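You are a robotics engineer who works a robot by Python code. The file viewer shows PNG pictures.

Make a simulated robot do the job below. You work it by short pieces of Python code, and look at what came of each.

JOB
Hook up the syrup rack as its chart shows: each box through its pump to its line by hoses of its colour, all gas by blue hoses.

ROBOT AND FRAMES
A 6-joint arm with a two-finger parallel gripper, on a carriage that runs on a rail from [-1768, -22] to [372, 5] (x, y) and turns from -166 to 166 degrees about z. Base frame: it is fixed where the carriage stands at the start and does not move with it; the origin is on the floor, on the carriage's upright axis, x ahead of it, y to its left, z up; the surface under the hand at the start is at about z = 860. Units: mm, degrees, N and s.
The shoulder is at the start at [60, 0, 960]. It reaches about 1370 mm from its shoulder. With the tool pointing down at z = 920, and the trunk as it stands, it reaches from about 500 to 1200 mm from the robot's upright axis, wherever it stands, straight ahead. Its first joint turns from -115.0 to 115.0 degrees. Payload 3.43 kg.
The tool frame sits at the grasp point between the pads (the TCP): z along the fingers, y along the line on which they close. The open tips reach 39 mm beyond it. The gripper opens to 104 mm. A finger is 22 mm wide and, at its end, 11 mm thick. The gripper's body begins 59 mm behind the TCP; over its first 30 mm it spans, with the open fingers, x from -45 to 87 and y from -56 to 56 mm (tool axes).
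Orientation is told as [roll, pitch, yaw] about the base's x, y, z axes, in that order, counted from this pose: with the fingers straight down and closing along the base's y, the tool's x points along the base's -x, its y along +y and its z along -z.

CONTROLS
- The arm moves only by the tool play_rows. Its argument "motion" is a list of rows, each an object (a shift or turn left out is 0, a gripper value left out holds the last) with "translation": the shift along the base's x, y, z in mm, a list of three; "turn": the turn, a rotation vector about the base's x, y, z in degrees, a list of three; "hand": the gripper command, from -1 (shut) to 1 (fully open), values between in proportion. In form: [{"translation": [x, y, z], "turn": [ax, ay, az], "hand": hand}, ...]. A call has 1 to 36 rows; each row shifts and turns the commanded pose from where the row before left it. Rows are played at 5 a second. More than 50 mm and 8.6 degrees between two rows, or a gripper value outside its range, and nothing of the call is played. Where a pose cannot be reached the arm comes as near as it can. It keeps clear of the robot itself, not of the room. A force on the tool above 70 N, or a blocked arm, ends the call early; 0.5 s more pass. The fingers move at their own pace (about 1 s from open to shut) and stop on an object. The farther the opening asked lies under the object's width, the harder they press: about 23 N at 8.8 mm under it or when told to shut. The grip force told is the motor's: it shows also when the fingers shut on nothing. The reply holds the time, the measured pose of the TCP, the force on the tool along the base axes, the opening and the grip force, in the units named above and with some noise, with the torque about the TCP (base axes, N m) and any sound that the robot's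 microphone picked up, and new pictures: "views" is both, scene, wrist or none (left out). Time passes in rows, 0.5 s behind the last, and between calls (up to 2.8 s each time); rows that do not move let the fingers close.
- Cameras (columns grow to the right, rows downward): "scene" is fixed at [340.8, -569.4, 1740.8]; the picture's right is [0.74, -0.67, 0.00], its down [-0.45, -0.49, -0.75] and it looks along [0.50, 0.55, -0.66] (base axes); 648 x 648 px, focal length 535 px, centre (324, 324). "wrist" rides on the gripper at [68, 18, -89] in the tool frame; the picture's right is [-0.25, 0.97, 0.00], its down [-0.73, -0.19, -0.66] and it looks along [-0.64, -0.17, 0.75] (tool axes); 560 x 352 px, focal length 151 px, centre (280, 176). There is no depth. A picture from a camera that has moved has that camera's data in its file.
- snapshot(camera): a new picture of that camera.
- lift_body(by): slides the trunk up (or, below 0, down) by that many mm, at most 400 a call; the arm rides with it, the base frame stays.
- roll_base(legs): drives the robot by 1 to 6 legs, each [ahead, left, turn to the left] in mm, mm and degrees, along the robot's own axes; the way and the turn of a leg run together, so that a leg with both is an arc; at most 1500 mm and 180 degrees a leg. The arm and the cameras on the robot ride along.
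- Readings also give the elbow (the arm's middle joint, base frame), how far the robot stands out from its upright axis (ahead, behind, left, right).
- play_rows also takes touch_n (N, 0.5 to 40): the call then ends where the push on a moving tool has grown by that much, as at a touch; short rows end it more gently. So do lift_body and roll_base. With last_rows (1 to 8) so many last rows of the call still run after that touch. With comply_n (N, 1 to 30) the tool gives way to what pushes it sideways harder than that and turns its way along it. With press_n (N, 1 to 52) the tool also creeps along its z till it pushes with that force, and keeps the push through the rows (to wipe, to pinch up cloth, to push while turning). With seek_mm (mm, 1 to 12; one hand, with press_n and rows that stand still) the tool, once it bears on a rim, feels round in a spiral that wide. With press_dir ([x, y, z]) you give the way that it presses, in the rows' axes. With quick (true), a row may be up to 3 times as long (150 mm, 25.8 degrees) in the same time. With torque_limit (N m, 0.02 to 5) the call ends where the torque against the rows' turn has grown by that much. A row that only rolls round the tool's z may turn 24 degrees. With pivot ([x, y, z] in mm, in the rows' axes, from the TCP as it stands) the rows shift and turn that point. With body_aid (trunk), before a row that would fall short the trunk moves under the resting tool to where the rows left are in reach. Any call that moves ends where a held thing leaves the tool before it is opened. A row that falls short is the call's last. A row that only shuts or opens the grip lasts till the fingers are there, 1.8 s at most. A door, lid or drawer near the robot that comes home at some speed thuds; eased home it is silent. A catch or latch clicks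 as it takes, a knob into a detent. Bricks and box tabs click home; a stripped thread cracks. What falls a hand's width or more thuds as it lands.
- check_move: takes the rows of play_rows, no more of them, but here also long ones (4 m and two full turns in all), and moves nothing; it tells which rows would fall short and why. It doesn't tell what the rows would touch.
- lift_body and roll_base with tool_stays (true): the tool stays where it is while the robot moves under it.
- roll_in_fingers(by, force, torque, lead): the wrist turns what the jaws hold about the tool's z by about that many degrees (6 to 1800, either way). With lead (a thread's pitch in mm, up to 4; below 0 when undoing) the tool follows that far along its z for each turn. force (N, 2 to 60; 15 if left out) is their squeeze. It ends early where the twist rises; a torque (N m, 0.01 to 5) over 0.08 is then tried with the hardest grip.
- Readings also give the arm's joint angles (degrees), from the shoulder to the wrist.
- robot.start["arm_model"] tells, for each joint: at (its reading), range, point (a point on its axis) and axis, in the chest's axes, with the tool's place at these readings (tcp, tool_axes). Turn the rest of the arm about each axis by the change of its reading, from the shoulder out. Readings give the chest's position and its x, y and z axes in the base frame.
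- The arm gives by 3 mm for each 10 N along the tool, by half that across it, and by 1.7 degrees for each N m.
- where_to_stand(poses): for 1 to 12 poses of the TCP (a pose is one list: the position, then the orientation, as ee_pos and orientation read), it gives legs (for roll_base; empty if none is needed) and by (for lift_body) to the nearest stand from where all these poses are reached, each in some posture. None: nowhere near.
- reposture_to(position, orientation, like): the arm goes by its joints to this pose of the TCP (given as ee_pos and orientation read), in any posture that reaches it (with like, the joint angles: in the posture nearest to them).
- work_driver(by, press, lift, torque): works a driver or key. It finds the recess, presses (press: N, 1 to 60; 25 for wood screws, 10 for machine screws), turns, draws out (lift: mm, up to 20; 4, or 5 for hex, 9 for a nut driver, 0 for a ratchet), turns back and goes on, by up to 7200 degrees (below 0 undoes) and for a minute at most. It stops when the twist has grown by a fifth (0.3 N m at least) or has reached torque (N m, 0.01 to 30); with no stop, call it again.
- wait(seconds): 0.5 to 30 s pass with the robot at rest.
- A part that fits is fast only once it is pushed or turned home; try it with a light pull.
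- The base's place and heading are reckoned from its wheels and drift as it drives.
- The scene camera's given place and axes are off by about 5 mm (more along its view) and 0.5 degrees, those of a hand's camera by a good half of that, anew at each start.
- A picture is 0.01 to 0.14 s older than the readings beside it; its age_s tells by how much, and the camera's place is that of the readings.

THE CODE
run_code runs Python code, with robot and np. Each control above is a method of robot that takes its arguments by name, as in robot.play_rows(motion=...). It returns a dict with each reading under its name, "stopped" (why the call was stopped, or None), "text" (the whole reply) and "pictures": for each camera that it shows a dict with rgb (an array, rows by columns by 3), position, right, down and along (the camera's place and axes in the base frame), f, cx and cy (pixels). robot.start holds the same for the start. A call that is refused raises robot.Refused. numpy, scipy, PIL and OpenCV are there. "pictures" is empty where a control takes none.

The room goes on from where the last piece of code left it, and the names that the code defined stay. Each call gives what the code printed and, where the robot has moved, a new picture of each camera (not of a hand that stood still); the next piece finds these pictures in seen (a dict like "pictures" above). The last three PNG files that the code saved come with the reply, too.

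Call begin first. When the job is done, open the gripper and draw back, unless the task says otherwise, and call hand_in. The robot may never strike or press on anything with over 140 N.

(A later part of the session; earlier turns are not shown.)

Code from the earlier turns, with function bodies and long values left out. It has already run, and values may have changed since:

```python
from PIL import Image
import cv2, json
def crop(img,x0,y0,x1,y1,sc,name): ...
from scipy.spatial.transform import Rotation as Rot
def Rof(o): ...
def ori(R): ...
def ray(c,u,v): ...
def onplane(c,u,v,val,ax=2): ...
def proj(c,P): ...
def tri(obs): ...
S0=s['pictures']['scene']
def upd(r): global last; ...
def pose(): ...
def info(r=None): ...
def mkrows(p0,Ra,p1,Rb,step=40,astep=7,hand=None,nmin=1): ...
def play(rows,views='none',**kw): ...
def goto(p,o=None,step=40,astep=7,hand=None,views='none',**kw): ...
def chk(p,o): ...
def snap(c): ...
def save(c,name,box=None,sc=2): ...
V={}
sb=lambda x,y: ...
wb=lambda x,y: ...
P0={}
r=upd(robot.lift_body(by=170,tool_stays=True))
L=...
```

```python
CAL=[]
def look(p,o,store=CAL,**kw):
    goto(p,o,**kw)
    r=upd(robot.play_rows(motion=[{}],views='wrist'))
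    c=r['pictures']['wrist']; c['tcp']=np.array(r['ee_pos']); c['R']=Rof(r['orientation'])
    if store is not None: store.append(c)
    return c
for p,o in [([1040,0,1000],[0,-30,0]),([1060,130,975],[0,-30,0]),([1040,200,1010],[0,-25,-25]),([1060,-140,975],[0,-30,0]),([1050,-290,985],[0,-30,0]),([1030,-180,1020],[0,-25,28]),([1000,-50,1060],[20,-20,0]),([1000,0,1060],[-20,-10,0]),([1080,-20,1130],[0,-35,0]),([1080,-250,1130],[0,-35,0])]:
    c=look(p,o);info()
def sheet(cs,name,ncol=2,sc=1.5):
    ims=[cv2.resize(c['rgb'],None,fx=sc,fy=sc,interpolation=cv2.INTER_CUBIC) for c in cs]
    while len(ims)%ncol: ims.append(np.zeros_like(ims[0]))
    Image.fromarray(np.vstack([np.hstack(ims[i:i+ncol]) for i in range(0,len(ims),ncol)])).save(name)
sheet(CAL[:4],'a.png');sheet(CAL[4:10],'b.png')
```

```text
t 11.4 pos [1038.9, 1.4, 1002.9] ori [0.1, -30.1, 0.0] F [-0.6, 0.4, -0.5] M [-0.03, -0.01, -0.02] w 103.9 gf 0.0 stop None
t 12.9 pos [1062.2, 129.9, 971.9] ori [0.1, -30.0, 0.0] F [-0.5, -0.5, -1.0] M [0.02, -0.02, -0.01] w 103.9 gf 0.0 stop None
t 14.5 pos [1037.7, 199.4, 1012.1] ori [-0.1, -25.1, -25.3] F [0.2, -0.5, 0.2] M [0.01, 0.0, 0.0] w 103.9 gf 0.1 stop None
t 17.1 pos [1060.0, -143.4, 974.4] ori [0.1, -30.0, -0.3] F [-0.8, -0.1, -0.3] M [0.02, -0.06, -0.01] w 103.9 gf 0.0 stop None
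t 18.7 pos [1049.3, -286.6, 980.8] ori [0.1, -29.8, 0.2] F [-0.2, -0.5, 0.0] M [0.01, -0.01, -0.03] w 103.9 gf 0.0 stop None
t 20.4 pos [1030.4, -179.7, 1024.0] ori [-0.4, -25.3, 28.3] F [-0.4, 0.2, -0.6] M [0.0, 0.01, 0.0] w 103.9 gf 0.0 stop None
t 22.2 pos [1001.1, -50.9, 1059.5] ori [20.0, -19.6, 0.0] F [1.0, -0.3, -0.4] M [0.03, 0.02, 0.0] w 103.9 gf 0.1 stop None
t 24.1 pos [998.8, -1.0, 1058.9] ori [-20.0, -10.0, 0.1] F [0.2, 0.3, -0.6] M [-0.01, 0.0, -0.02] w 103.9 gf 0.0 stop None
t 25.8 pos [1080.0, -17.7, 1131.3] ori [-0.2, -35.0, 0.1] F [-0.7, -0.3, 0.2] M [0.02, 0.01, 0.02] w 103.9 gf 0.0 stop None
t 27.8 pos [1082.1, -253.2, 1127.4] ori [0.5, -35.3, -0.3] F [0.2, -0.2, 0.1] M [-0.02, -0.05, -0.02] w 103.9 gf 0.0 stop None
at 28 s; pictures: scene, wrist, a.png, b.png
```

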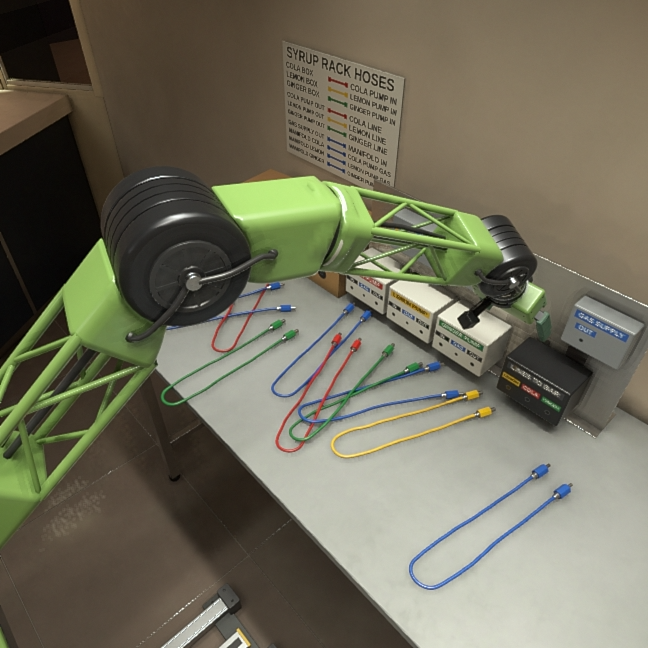

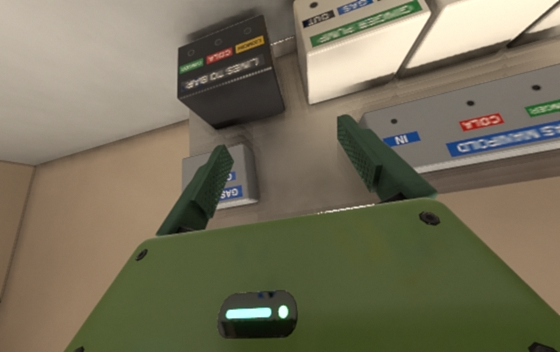

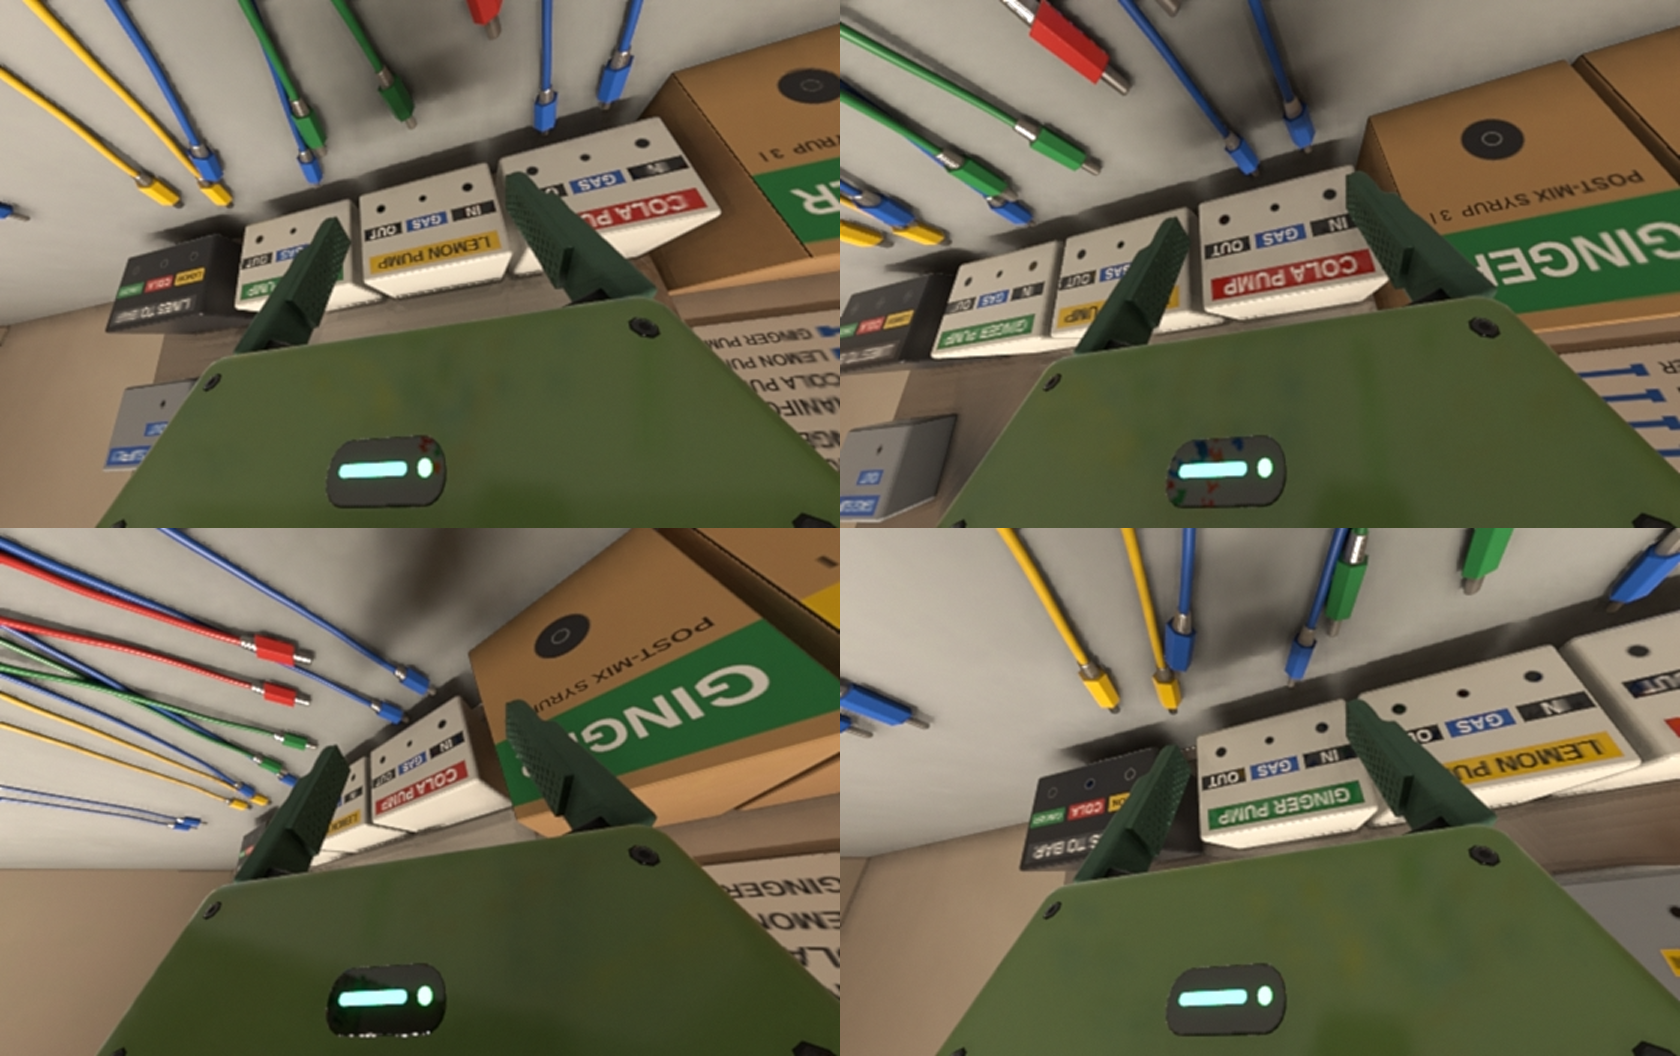

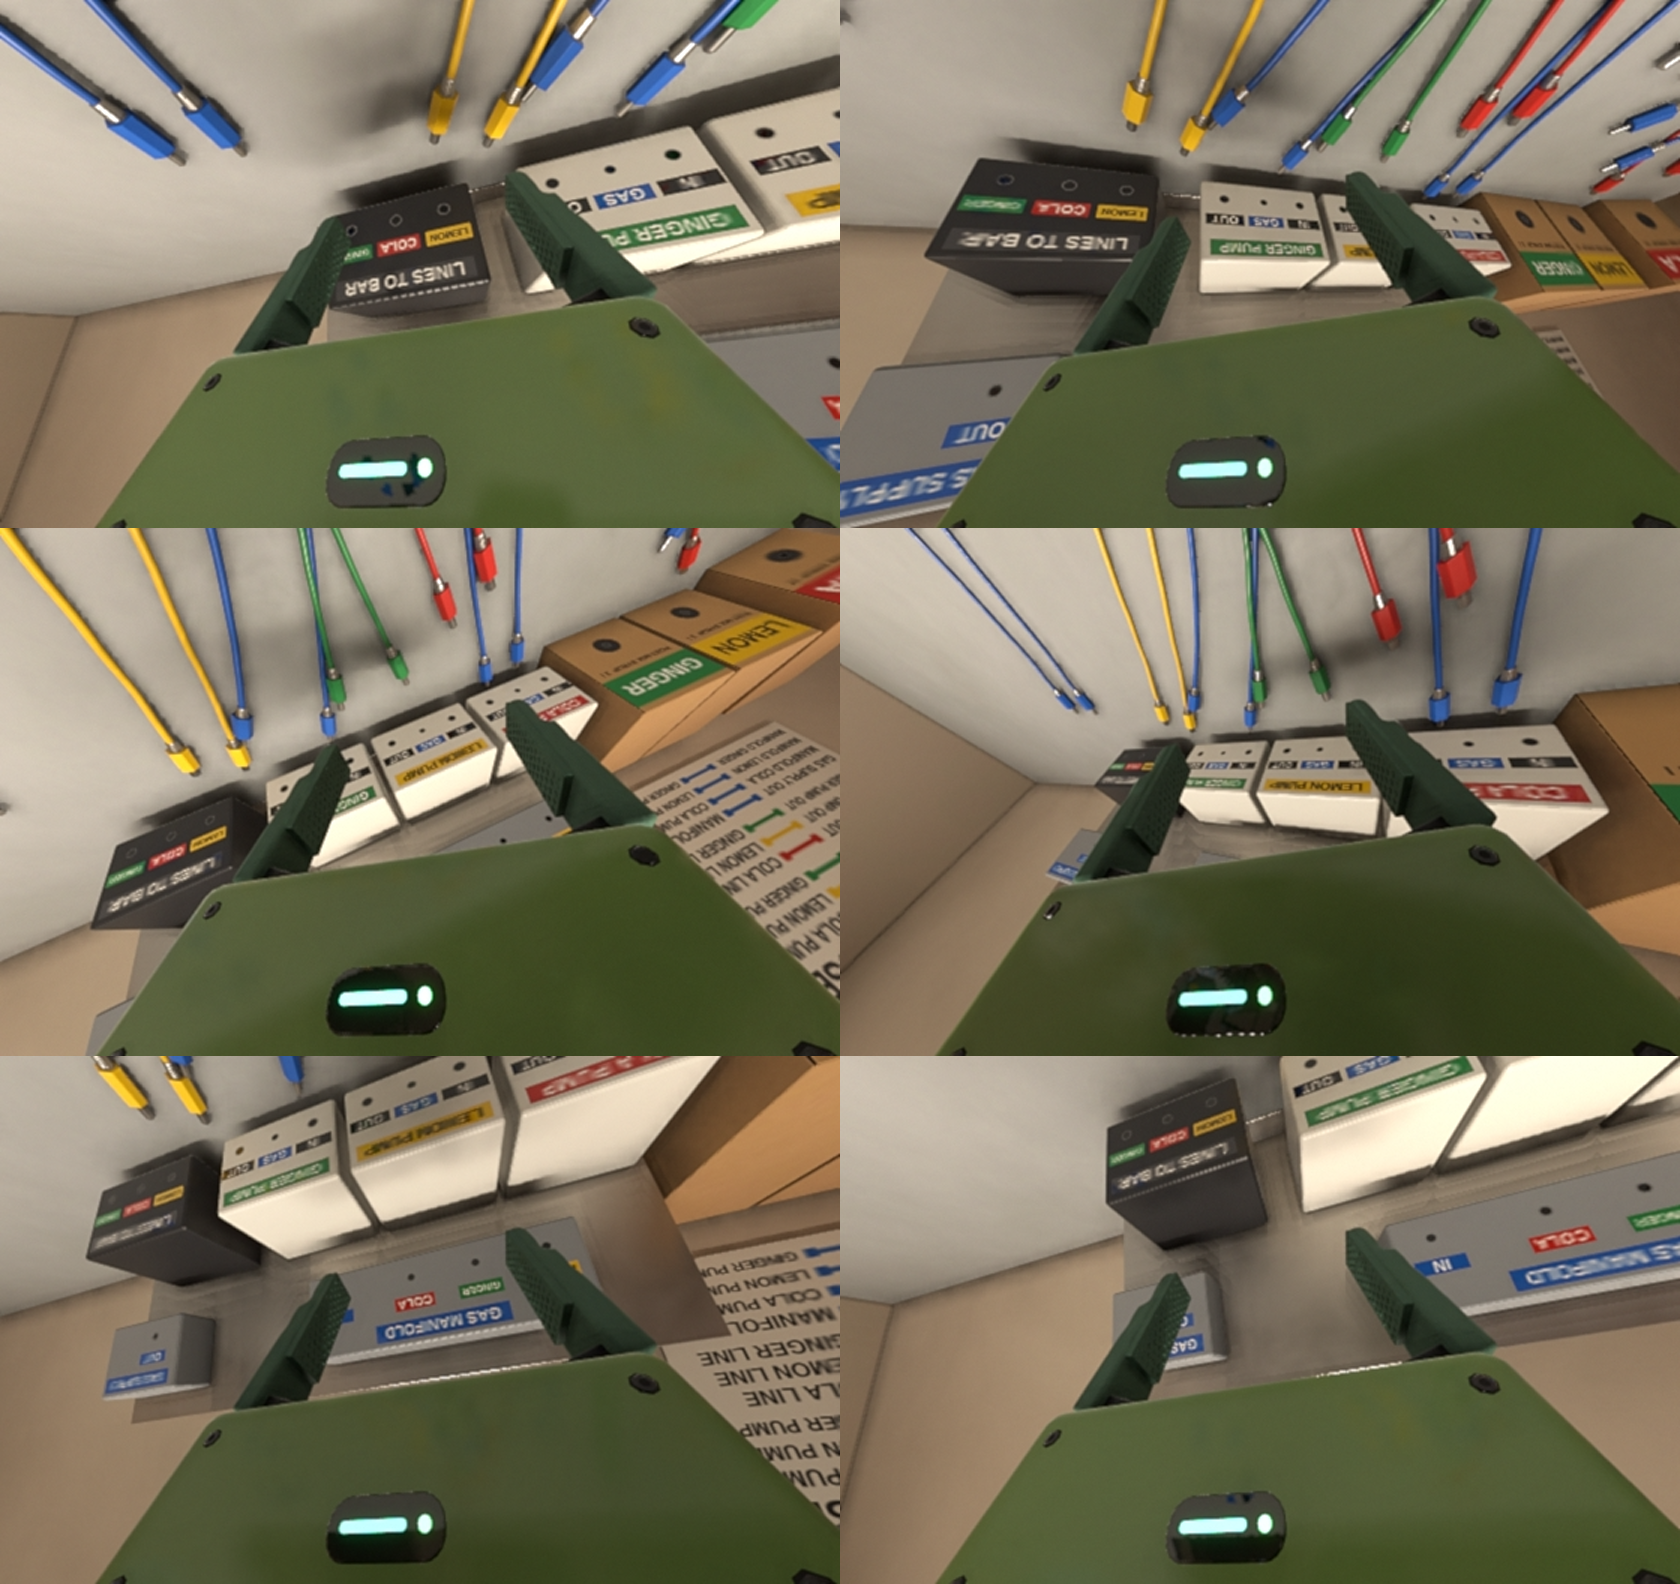

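```python
from scipy.optimize import least_squares
from scipy import ndimage as ndi
def camR(c): return np.stack([c['right'],c['down'],c['along']],1)
ms=[];ps=[]
for c in CAL:
    ms.append(c['R'].T@camR(c)); ps.append(c['R'].T@(c['position']-c['tcp']))
np.set_printoptions(precision=2)
print(np.array(ps)); Mn=Rot.from_matrix(np.array(ms)).mean().as_matrix(); pn=np.mean(ps,0); print(np.round(Mn,4).tolist(),pn)
def rectify(c,P,half=15,res=4,ax=0):
    # patch on plane x=const about P : columns -y, rows -z
    g=np.arange(-half,half+1e-6,1/res)
    A,B=np.meshgrid(g,g)
    Q=np.stack([np.full_like(A,P[0]),P[1]-A,P[2]-B],-1)
    uv=proj(c,Q).astype(np.float32)-0.5
    return cv2.remap(c['rgb'],uv[...,0],uv[...,1],cv2.INTER_CUBIC),g
P0['Bc']=np.array([1088,535,917.])
rowsI=[]
for c in CAL:
    rowsI.append(np.hstack([cv2.copyMakeBorder(rectify(c,P0[k],15,3)[0],1,1,1,1,cv2.BORDER_CONSTANT) for k in P0]))
Image.fromarray(np.vstack(rowsI)).save('a.png'); print(list(P0))
save(CAL[1],'b.png',(0,0,330,140),5)
save(CAL[4],'c.png',(0,0,500,130),3.5)
```

```text
[[ 69.44  18.25 -87.96]
 [ 66.27  18.25 -88.58]
 [ 69.74  18.22 -89.35]
 [ 67.45  17.42 -87.53]
 [ 67.16  18.52 -89.83]
 [ 68.94  19.01 -88.14]
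 [ 68.89  18.1  -89.21]
 [ 67.28  17.6  -88.3 ]
 [ 68.88  17.47 -90.28]
 [ 68.01  18.22 -89.29]]
[[-0.2519, -0.7299, -0.6355], [0.9678, -0.1899, -0.1655], [0.0001, -0.6567, 0.7542]] [ 68.21  18.11 -88.85]
['cIN', 'cGAS', 'cOUT', 'lIN', 'lGAS', 'lOUT', 'gIN', 'gGAS', 'gOUT', 'Ll', 'Lc', 'Lg', 'Ml', 'Mg', 'Mc', 'Min', 'Sup', 'Bg', 'Bl', 'Bc']
at 28 s; pictures: a.png, b.png, c.png
```

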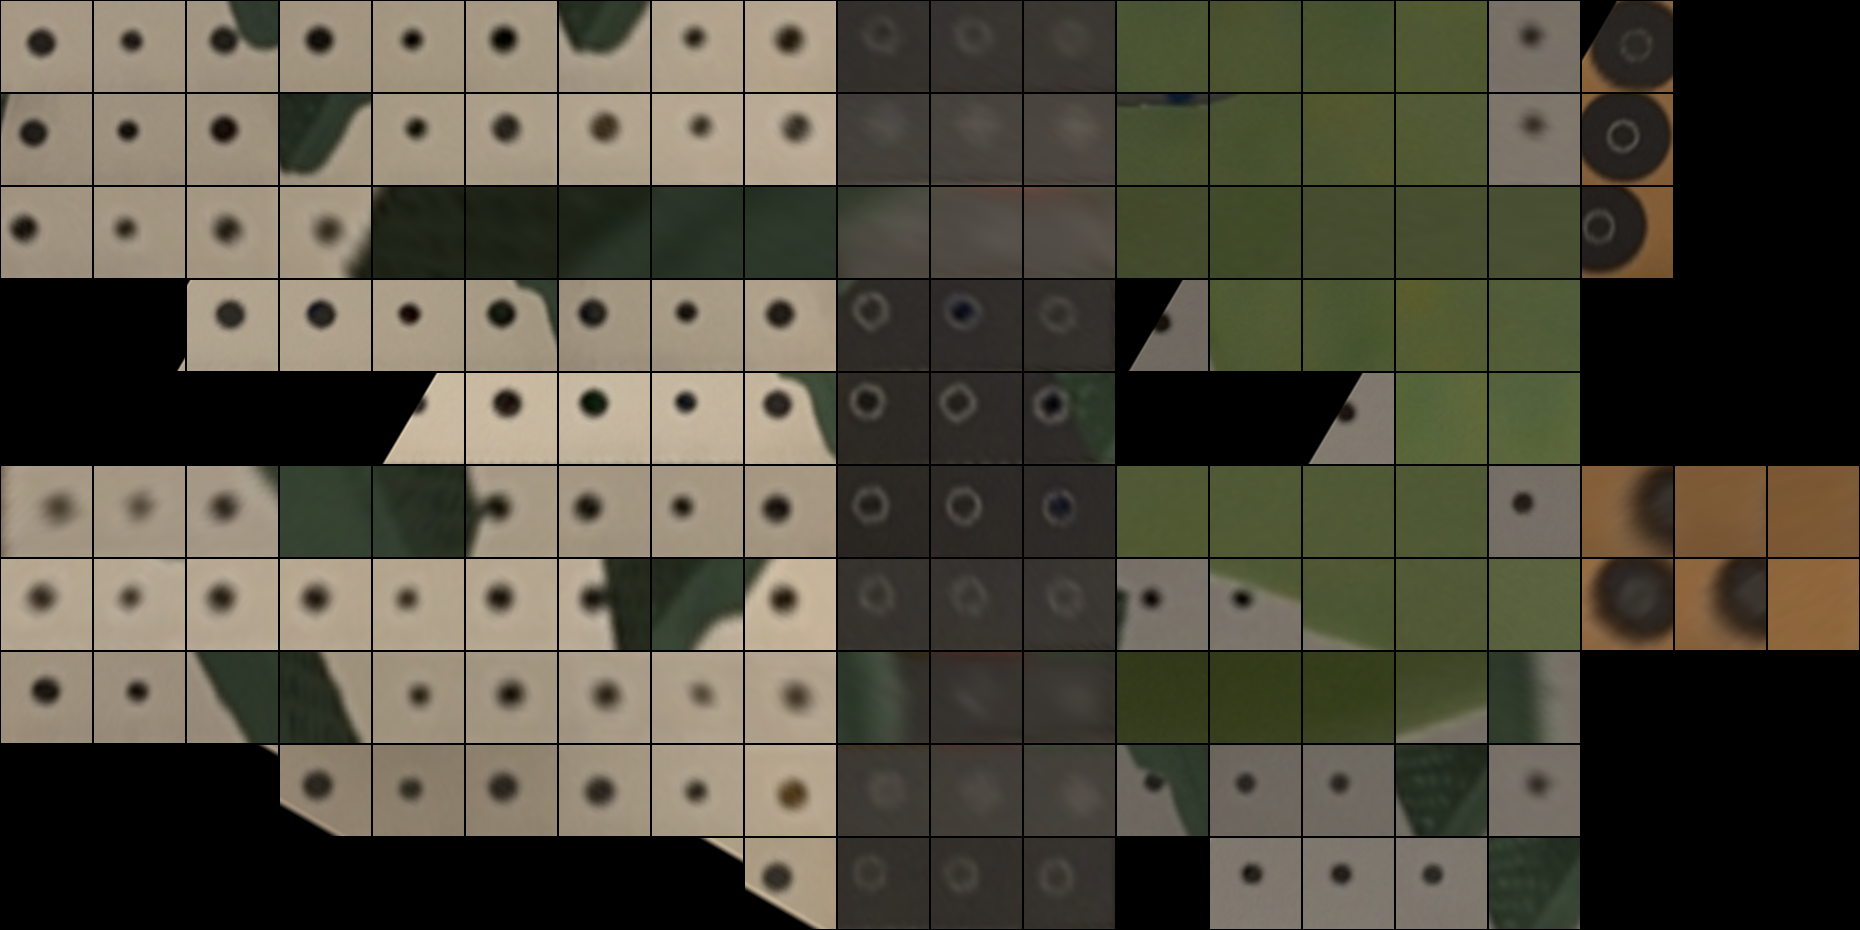

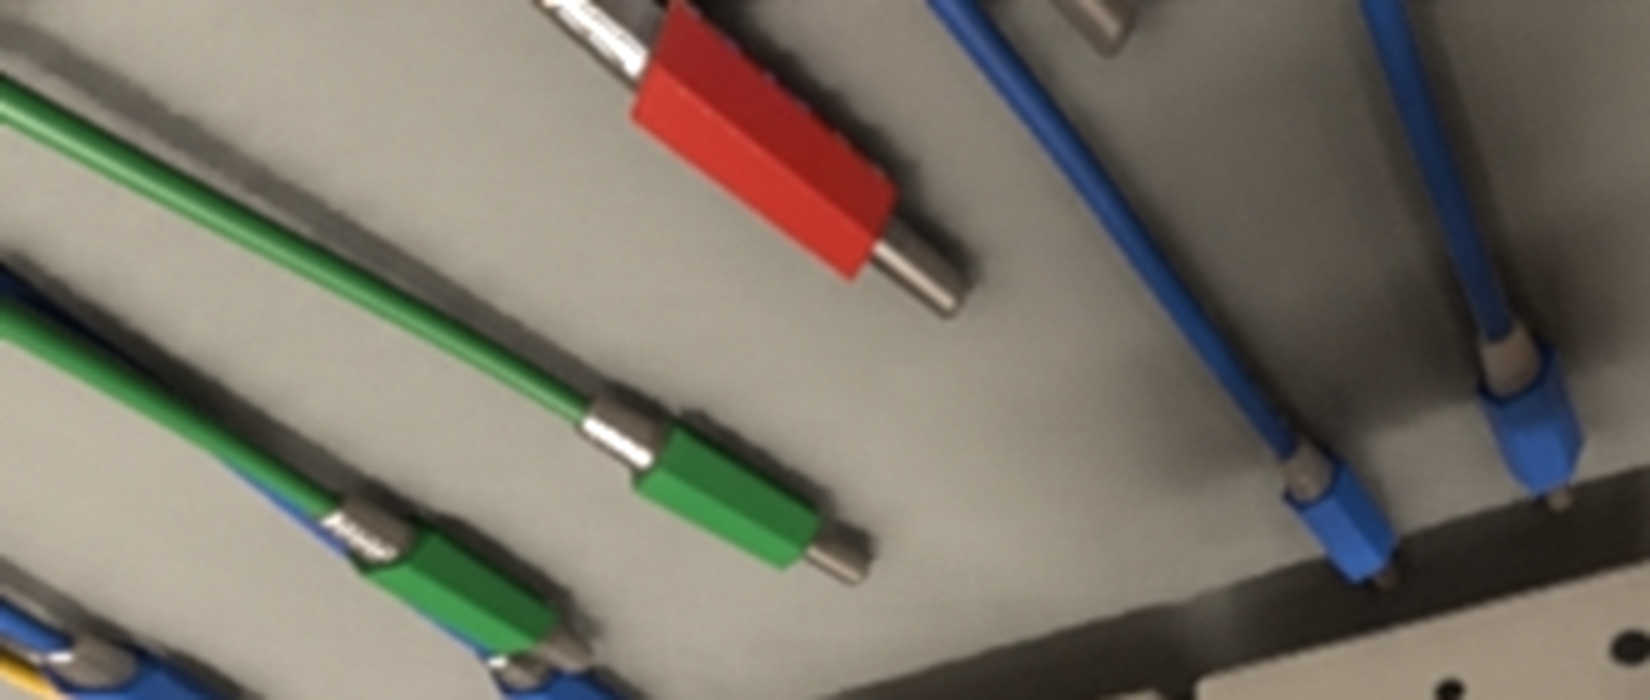

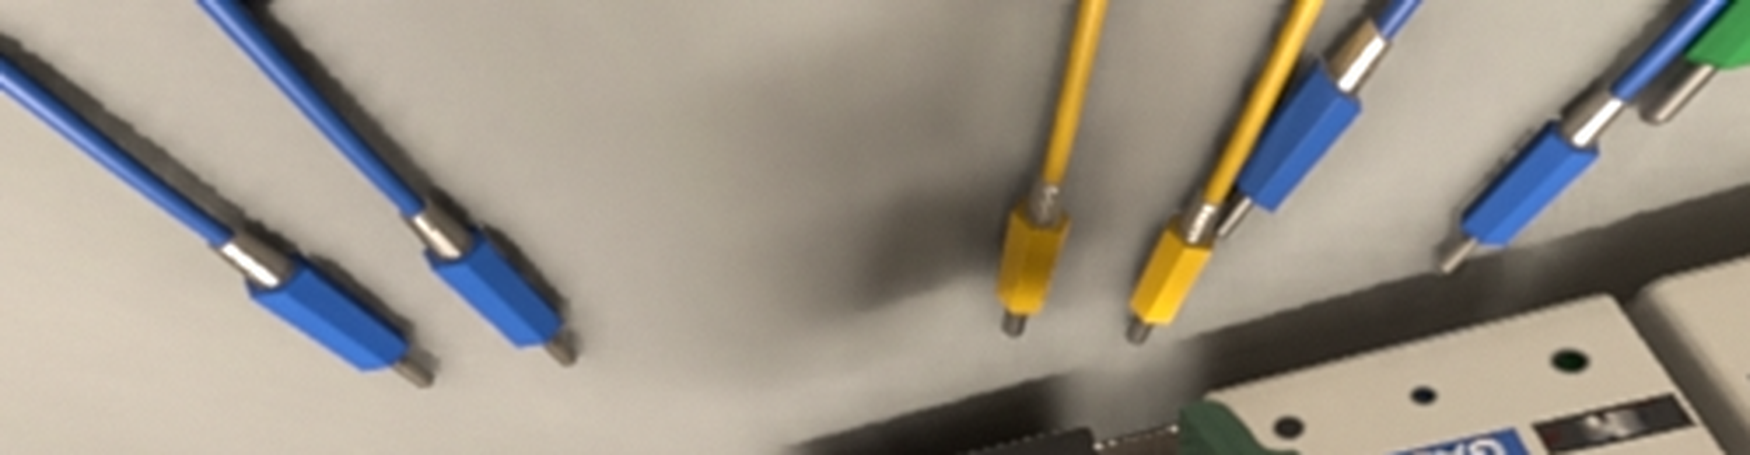

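```python
def holeuv(c,P,kind='dark',rad=4.5,half=14):
    res=4
    im,g=rectify(c,P,half,res)
    G=im.astype(np.float32).mean(2)
    gg=np.arange(-9,9.01,1/res);A,B=np.meshgrid(gg,gg);rr=np.hypot(A,B)
    if kind=='dark': T=1/(1+np.exp(-(rr-rad)/0.7))
    elif kind=='ring': T=np.exp(-(rr-4.9)**2/(2*0.9**2)); T=T[8:-8,8:-8]
    M=cv2.matchTemplate(G,T.astype(np.float32),cv2.TM_CCOEFF_NORMED)
    j,i=np.unravel_index(M.argmax(),M.shape)
    if not(0<i<M.shape[1]-1 and 0<j<M.shape[0]-1): return None,0
    dx=0.5*(M[j,i-1]-M[j,i+1])/(M[j,i-1]-2*M[j,i]+M[j,i+1]);dy=0.5*(M[j-1,i]-M[j+1,i])/(M[j-1,i]-2*M[j,i]+M[j+1,i])
    h=(T.shape[0]-1)/2
    a=g[0]+(i+dx+h)/res;b=g[0]+(j+dy+h)/res
    Q=np.array([P[0],P[1]-a,P[2]-b])
    return proj(c,Q),M[j,i]
def kindof(k): return ('ring',4.9) if k[0] in 'LB' else ('dark',3.4 if ('GAS' in k or k[0] in 'MS') else 4.6)
OBS=[]
CAL2=CAL+[V['a']]
for i,c in enumerate(CAL2):
    for k in P0:
        if k=='Bc': continue
        kd,rad=kindof(k)
        uv,q=holeuv(c,P0[k],kd,rad)
        if uv is not None and q>(0.85 if kd=='dark' else 0.7) and 3<uv[0]<557 and 3<uv[1]<349: OBS.append((i,k,uv,q))
print(len(OBS))
def corr(c,dp,dr,f=None):
    Rc=camR(c); d=dict(c); Rn=Rc@Rot.from_rotvec(dr,degrees=True).as_matrix()
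    d['position']=c['position']+Rc@dp; d['right'],d['down'],d['along']=Rn.T
    if f is not None: d['f']=f
    return d
def BA(cams,OBS,free_f=True,sp=1.0,sr=0.1):
    names=sorted({o[1] for o in OBS});n=len(names);m=len(cams)
    def unpack(x): return x[:3],x[3:6],x[6],x[7],x[8:8+3*n].reshape(n,3),x[8+3*n:].reshape(m,6)
    def res(x):
        dp,dr,df,k1,PP,E=unpack(x)
        cs=[corr(c,dp+E[i,:3],dr+E[i,3:],150.8+df) for i,c in enumerate(cams)]
        out=[]
        for i,k,uv,q in OBS:
            p=proj(cs[i],PP[names.index(k)]); d=(p-[280,176]); p=np.array([280,176])+d*(1+k1*(d@d)/150.8**2)
            out+=list((p-uv)/0.15)
        return np.r_[out,dp/4,dr/0.5,df/(2 if free_f else 1e-3),k1/(0.05 if free_f else 1e-6),(E[:,:3]/sp).ravel(),(E[:,3:]/sr).ravel()]
    x0=np.r_[np.zeros(8),np.array([P0[k] for k in names]).ravel(),np.zeros(6*m)]
    o=least_squares(res,x0,loss='soft_l1',f_scale=2,x_scale='jac')
    dp,dr,df,k1,PP,E=unpack(o.x)
    sd=np.sqrt(np.diag(np.linalg.inv(o.jac.T@o.jac)))
    print('dp',dp,'dr',dr,'df',df,'k1',k1,'sd',sd[:8],'rms px',np.sqrt(np.mean(o.fun[:2*len(OBS)]**2))*0.15)
    print(E)
    for j,k in enumerate(names): print(k,PP[j],sd[8+3*j:11+3*j],sum(o_[1]==k for o_ in OBS))
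    return dp,dr,dict(zip(names,PP))
dp,dr,P1=BA(CAL2,OBS)
```

```text
95
dp [-2.81  1.51 -1.91] dr [-0.16  0.36 -0.06] df -0.20858237876164612 k1 0.00035165739458771375 sd [1.49 1.55 1.64 0.13 0.13 0.13 0.53 0.  ] rms px 0.02901338658527744
[[ 0.16  0.32  0.35 -0.01 -0.05  0.07]
 [ 0.15 -0.51 -0.62  0.03 -0.02  0.08]
 [ 0.03  0.72  0.3  -0.03  0.01  0.  ]
 [-0.19 -0.16 -0.24  0.   -0.02 -0.  ]
 [-0.44 -0.31 -0.32  0.01 -0.02  0.01]
 [-0.1   0.5   0.04 -0.02 -0.   -0.04]
 [-0.14 -0.1   0.39  0.01  0.   -0.02]
 [ 0.25 -0.03 -0.59  0.    0.   -0.01]
 [-0.05 -0.26  0.56 -0.    0.04 -0.02]
 [ 0.28 -0.24  0.08  0.01 -0.   -0.01]
 [-0.13  0.2  -0.1  -0.02  0.08 -0.07]]
Bg [1104.54  286.21  909.49] [1.85 1.87 1.93] 3
Bl [1372.73  777.13  732.2 ] [13653498.93 17839097.18  8975315.25] 1
Lc [1116.92 -317.42  918.92] [1.57 1.5  1.75] 6
Lg [1117.69 -361.47  918.71] [1.65 1.57 1.81] 5
Ll [1116.44 -273.59  918.88] [1.51 1.46 1.72] 7
Mc [1163.34  -37.27 1073.72] [1.43 1.42 1.67] 3
Mg [1162.61   22.76 1073.71] [1.51 1.46 1.7 ] 3
Min [1164.31 -117.22 1073.62] [1.48 1.42 1.68] 2
Ml [1162.58   82.95 1073.59] [1.86 1.56 1.7 ] 2
Sup [1167.37 -351.94 1073.58] [1.64 1.52 1.73] 4
cGAS [1111.17  137.08  918.68] [1.37 1.49 1.71] 7
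cIN [1110.68  179.07  918.66] [1.44 1.52 1.74] 6
cOUT [1111.76   95.07  918.69] [1.35 1.48 1.68] 6
gGAS [1114.69 -142.72  918.74] [1.39 1.43 1.65] 6
gIN [1114.12 -100.7   918.78] [1.36 1.43 1.64] 5
gOUT [1115.39 -184.73  918.67] [1.41 1.43 1.66] 9
lGAS [1112.84   -2.86  918.78] [1.33 1.45 1.64] 7
lIN [1112.37   39.1   918.79] [1.35 1.48 1.65] 6
lOUT [1113.51  -44.81  918.68] [1.34 1.44 1.63] 7
at 28 s; pictures: none, as the robot has not moved
```

```python
OBS=[o for o in OBS if o[1]!='Bl']
for sp,sr in [(0.5,0.05),(0.1,0.02),(0.3,0.01)]:
    dp,dr,P1=BA(CAL2,OBS,False,sp,sr)
```

```text
dp [-3.25  1.61 -2.25] dr [-0.19  0.39 -0.07] df -1.8848289777661677e-06 k1 9.59687136500098e-10 sd [0.86 0.88 0.79 0.08 0.08 0.07 0.   0.  ] rms px 0.03583896781733475
[[ 0.08  0.31  0.36 -0.01 -0.04  0.07]
 [ 0.07 -0.54 -0.56  0.03 -0.02  0.07]
 [-0.02  0.73  0.16 -0.03  0.   -0.  ]
 [-0.13 -0.1  -0.1  -0.   -0.03  0.01]
 [-0.35 -0.22 -0.19  0.01 -0.01  0.  ]
 [-0.08  0.48 -0.07 -0.01  0.01 -0.05]
 [-0.11 -0.09  0.22  0.01  0.01 -0.02]
 [ 0.13 -0.16 -0.38  0.01  0.   -0.01]
 [ 0.02 -0.24  0.56 -0.    0.03 -0.01]
 [ 0.3  -0.18  0.13  0.    0.    0.01]
 [ 0.05  0.16 -0.16 -0.01  0.05 -0.06]]
Bg [1103.71  285.19  910.01] [1.08 1.17 1.11] 3
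Lc [1116.96 -317.74  919.18] [0.91 0.83 0.99] 6
Lg [1117.72 -361.77  918.99] [0.98 0.89 1.03] 5
Ll [1116.47 -273.92  919.12] [0.87 0.81 0.96] 7
Mc [1163.12  -37.6  1073.97] [0.84 0.81 0.96] 3
Mg [1162.23   22.37 1074.01] [0.88 0.84 0.97] 3
Min [1164.23 -117.54 1073.83] [0.92 0.82 0.97] 2
Ml [1162.1    82.48 1073.82] [1.44 0.98 0.97] 2
Sup [1167.32 -352.27 1073.84] [0.99 0.87 0.96] 4
cGAS [1110.98  136.63  918.87] [0.77 0.83 0.96] 7
cIN [1110.41  178.59  918.89] [0.82 0.85 0.99] 6
cOUT [1111.56   94.67  918.93] [0.75 0.83 0.94] 6
gGAS [1114.68 -143.09  918.98] [0.8  0.82 0.92] 6
gIN [1114.11 -101.09  919.  ] [0.78 0.81 0.91] 5
gOUT [1115.37 -185.06  918.93] [0.8  0.8  0.92] 9
lGAS [1112.77   -3.26  918.98] [0.75 0.82 0.91] 7
lIN [1112.25   38.69  919.01] [0.76 0.84 0.93] 6
lOUT [1113.47  -45.2   918.89] [0.76 0.81 0.91] 7
dp [-3.59  1.31 -2.3 ] dr [-0.28  0.43 -0.05] df -3.977192515241076e-06 k1 2.0891758876510524e-09 sd [0.35 0.35 0.28 0.04 0.03 0.03 0.   0.  ] rms px 0.08733753151235667
[[ 0.01  0.25  0.22 -0.04 -0.02  0.06]
 [-0.   -0.34 -0.27  0.04 -0.03  0.04]
 [-0.    0.24  0.03 -0.04  0.   -0.  ]
 [-0.06  0.01 -0.02 -0.   -0.02  0.  ]
 [-0.12 -0.1  -0.02  0.01 -0.02 -0.  ]
 [-0.03  0.32 -0.05 -0.02  0.   -0.05]
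 [-0.01 -0.05  0.08  0.02  0.01 -0.02]
 [ 0.04 -0.11 -0.07  0.02  0.01 -0.01]
 [ 0.03 -0.02  0.13 -0.01  0.02  0.  ]
 [ 0.11 -0.06 -0.01  0.01  0.01  0.02]
 [ 0.03 -0.   -0.03 -0.    0.02 -0.02]]
Bg [1102.52  283.52  910.92] [0.62 0.68 0.54] 3
Lc [1117.02 -317.82  919.23] [0.4  0.33 0.42] 6
Lg [1117.77 -361.81  919.02] [0.45 0.38 0.46] 5
Ll [1116.54 -274.03  919.16] [0.37 0.32 0.41] 7
Mc [1162.97  -37.8  1074.13] [0.37 0.35 0.41] 3
Mg [1162.05   22.21 1074.21] [0.39 0.37 0.41] 3
Min [1164.15 -117.77 1073.9 ] [0.53 0.4  0.45] 2
Ml [1161.49   82.06 1074.14] [1.23 0.62 0.44] 2
Sup [1167.02 -352.37 1073.79] [0.49 0.4  0.4 ] 4
cGAS [1110.92  136.4   919.01] [0.32 0.32 0.41] 7
cIN [1110.11  178.16  919.24] [0.39 0.33 0.43] 6
cOUT [1111.5    94.47  919.08] [0.3  0.34 0.39] 6
gGAS [1114.79 -143.23  919.02] [0.36 0.35 0.39] 6
gIN [1114.21 -101.21  919.07] [0.34 0.34 0.39] 5
gOUT [1115.46 -185.17  918.98] [0.33 0.32 0.37] 9
lGAS [1112.78   -3.4   919.11] [0.31 0.32 0.38] 7
lIN [1112.28   38.6   919.05] [0.31 0.34 0.39] 6
lOUT [1113.51  -45.33  918.99] [0.32 0.32 0.38] 7
dp [-3.48  1.69 -2.07] dr [-0.15  0.4  -0.06] df -4.259415826318487e-06 k1 -5.184644342133768e-10 sd [0.58 0.58 0.48 0.05 0.05 0.05 0.   0.  ] rms px 0.07626488124896819
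[[-0.05  0.37  0.26 -0.   -0.01  0.02]
 [ 0.01 -0.66 -0.67  0.   -0.    0.01]
 [-0.    0.87  0.1  -0.    0.   -0.  ]
 [-0.22 -0.12 -0.06  0.   -0.    0.  ]
 [-0.32 -0.31 -0.14  0.   -0.    0.  ]
 [-0.05  0.52 -0.09 -0.    0.   -0.01]
 [-0.08 -0.03  0.19  0.    0.   -0.  ]
 [ 0.16 -0.19 -0.34  0.    0.   -0.  ]
 [ 0.08 -0.19  0.62  0.    0.   -0.  ]
 [ 0.34 -0.21  0.16  0.    0.    0.  ]
 [ 0.13  0.25 -0.1  -0.    0.01 -0.01]]
Bg [1103.04  284.45  910.2 ] [0.72 0.82 0.73] 3
Lc [1117.1  -317.83  918.98] [0.58 0.56 0.64] 6
Lg [1117.9  -361.9   918.71] [0.63 0.6  0.67] 5
Ll [1116.58 -274.01  918.94] [0.55 0.54 0.62] 7
Mc [1163.12  -37.79 1073.91] [0.55 0.56 0.62] 3
Mg [1162.19   22.12 1074.  ] [0.57 0.58 0.63] 3
Min [1164.25 -117.72 1073.72] [0.68 0.58 0.65] 2
Ml [1161.99   82.13 1073.81] [1.26 0.76 0.63] 2
Sup [1167.55 -352.43 1073.55] [0.65 0.6  0.61] 4
cGAS [1110.98  136.48  918.8 ] [0.48 0.56 0.62] 7
cIN [1110.36  178.42  918.84] [0.53 0.57 0.64] 6
cOUT [1111.52   94.52  918.91] [0.47 0.57 0.6 ] 6
gGAS [1114.76 -143.23  918.88] [0.51 0.56 0.59] 6
gIN [1114.19 -101.23  918.89] [0.5  0.55 0.59] 5
gOUT [1115.44 -185.16  918.82] [0.5  0.53 0.58] 9
lGAS [1112.81   -3.41  918.91] [0.48 0.55 0.58] 7
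lIN [1112.29   38.56  918.93] [0.48 0.57 0.6 ] 6
lOUT [1113.53  -45.35  918.81] [0.49 0.55 0.58] 7
at 28 s; pictures: none, as the robot has not moved
```

```python
dp,dr,P1=BA(CAL2,OBS,False,0.3,0.04)
DP,DR=dp.copy(),dr.copy()
def Wc(c): return corr(c,DP,DR)
so=[]
for k in P1:
    if k=='Bg': continue
    kd,rad=kindof(k)
    uv,q=holeuv(S0,P0[k],kd,rad)
    if uv is not None and q>0.6: so.append((k,uv)); 
print([k for k,_ in so])
def res(x):
    c=corr(S0,x[:3],x[3:]); return np.r_[np.concatenate([(proj(c,P1[k])-uv)/0.2 for k,uv in so]),x[:3]/6,x[3:]/0.5]
o=least_squares(res,np.zeros(6),loss='soft_l1');print(o.x,np.round(o.fun*0.2,2)); SX=o.x
def Sc(c): return corr(c,SX[:3],SX[3:])
def topdown(c,x0,x1,y0,y1,z,res=1.,grid=50,name=None):
    # picture: up = +x, left = +y
    xs=np.arange(x1,x0,-1/res);ys=np.arange(y1,y0,-1/res)
    Y,X=np.meshgrid(ys,xs);Q=np.stack([X,Y,np.full_like(X,z)],-1)
    uv=proj(c,Q).astype(np.float32)-0.5
    uv[((Q-c['position'])@c['along'])<1]=-10
    im=cv2.remap(c['rgb'],uv[...,0],uv[...,1],cv2.INTER_CUBIC)
    if grid:
        ov=im.copy()
        for x in np.arange(np.ceil(x0/grid)*grid,x1,grid):
            j=int(round((x1-x)*res));cv2.line(ov,(0,j),(im.shape[1],j),(0,255,255),1)
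        for y in np.arange(np.ceil(y0/grid)*grid,y1,grid):
            i=int(round((y1-y)*res));cv2.line(ov,(i,0),(i,im.shape[0]),(0,255,255),1)
        im=cv2.addWeighted(im,0.8,ov,0.2,0)
        for x in np.arange(np.ceil(x0/grid)*grid,x1,grid): cv2.putText(im,str(int(x)),(2,int((x1-x)*res)-2),0,0.4,(255,0,255),1)
        for y in np.arange(np.ceil(y0/grid)*grid,y1,grid): cv2.putText(im,str(int(y)),(int((y1-y)*res)+2,12),0,0.4,(255,0,255),1)
    if name: Image.fromarray(im).save(name)
    return im
topdown(Sc(S0),560,1200,-560,700,871,1.4,50,'a.png');
topdown(Wc(CAL[4]),980,1130,-520,-150,872,4,20,'b.png');
topdown(Wc(CAL[5]),980,1130,-520,-150,872,4,20,'c.png');
```

```text
dp [-3.4   1.54 -2.29] dr [-0.23  0.4  -0.07] df -2.59593329147552e-06 k1 1.2369404508926195e-09 sd [0.6  0.61 0.55 0.06 0.06 0.05 0.   0.  ] rms px 0.042487287928190724
[[ 0.05  0.3   0.35 -0.02 -0.03  0.07]
 [ 0.05 -0.48 -0.47  0.03 -0.02  0.06]
 [-0.02  0.63  0.1  -0.04  0.   -0.  ]
 [-0.11 -0.04 -0.07  0.   -0.03  0.01]
 [-0.28 -0.17 -0.1   0.01 -0.02  0.  ]
 [-0.06  0.44 -0.1  -0.02  0.01 -0.06]
 [-0.07 -0.09  0.18  0.02  0.01 -0.03]
 [ 0.08 -0.18 -0.25  0.02  0.01 -0.01]
 [ 0.02 -0.17  0.41 -0.    0.03 -0.  ]
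 [ 0.26 -0.13  0.07  0.01  0.01  0.02]
 [ 0.06  0.07 -0.13 -0.01  0.04 -0.05]]
Bg [1103.45  284.73  910.25] [0.86 0.92 0.82] 3
Lc [1116.99 -317.81  919.29] [0.67 0.58 0.71] 6
Lg [1117.75 -361.83  919.11] [0.74 0.63 0.74] 5
Ll [1116.51 -274.01  919.22] [0.63 0.56 0.68] 7
Mc [1163.03  -37.69 1074.1 ] [0.61 0.57 0.68] 3
Mg [1162.13   22.28 1074.15] [0.65 0.6  0.7 ] 3
Min [1164.17 -117.63 1073.94] [0.72 0.6  0.71] 2
Ml [1161.9    82.33 1073.95] [1.32 0.78 0.7 ] 2
Sup [1167.24 -352.35 1073.95] [0.76 0.63 0.68] 4
cGAS [1110.97  136.5   918.95] [0.54 0.57 0.68] 7
cIN [1110.33  178.41  919.02] [0.6  0.59 0.7 ] 6
cOUT [1111.54   94.54  919.03] [0.53 0.58 0.66] 6
gGAS [1114.72 -143.19  919.07] [0.58 0.57 0.65] 6
gIN [1114.15 -101.18  919.09] [0.56 0.57 0.64] 5
gOUT [1115.42 -185.16  919.01] [0.57 0.55 0.64] 9
lGAS [1112.78   -3.36  919.08] [0.53 0.57 0.64] 7
lIN [1112.25   38.59  919.11] [0.53 0.58 0.65] 6
lOUT [1113.49  -45.3   918.99] [0.54 0.56 0.64] 7
['Lc', 'Lg', 'Ll', 'Mc', 'Mg', 'Min', 'Ml', 'Sup', 'cGAS', 'cIN', 'cOUT', 'gGAS', 'gIN', 'gOUT', 'lGAS', 'lIN', 'lOUT']
[ 1.48  1.06  5.45  0.29 -0.11 -0.37] [-0.04  0.03  0.05 -0.13 -0.04 -0.06 -0.05 -0.03 -0.08 -0.05  0.04  0.09  0.07 -0.04 -0.01  0.1  -0.03 -0.03  0.01  0.04 -0.03  0.01 -0.02 -0.06
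  0.01 -0.01  0.09  0.05  0.01  0.03  0.05  0.01  0.    0.03  0.05  0.04  0.18  0.12 -0.04 -0.15]
at 28 s; pictures: a.png, b.png, c.png
```

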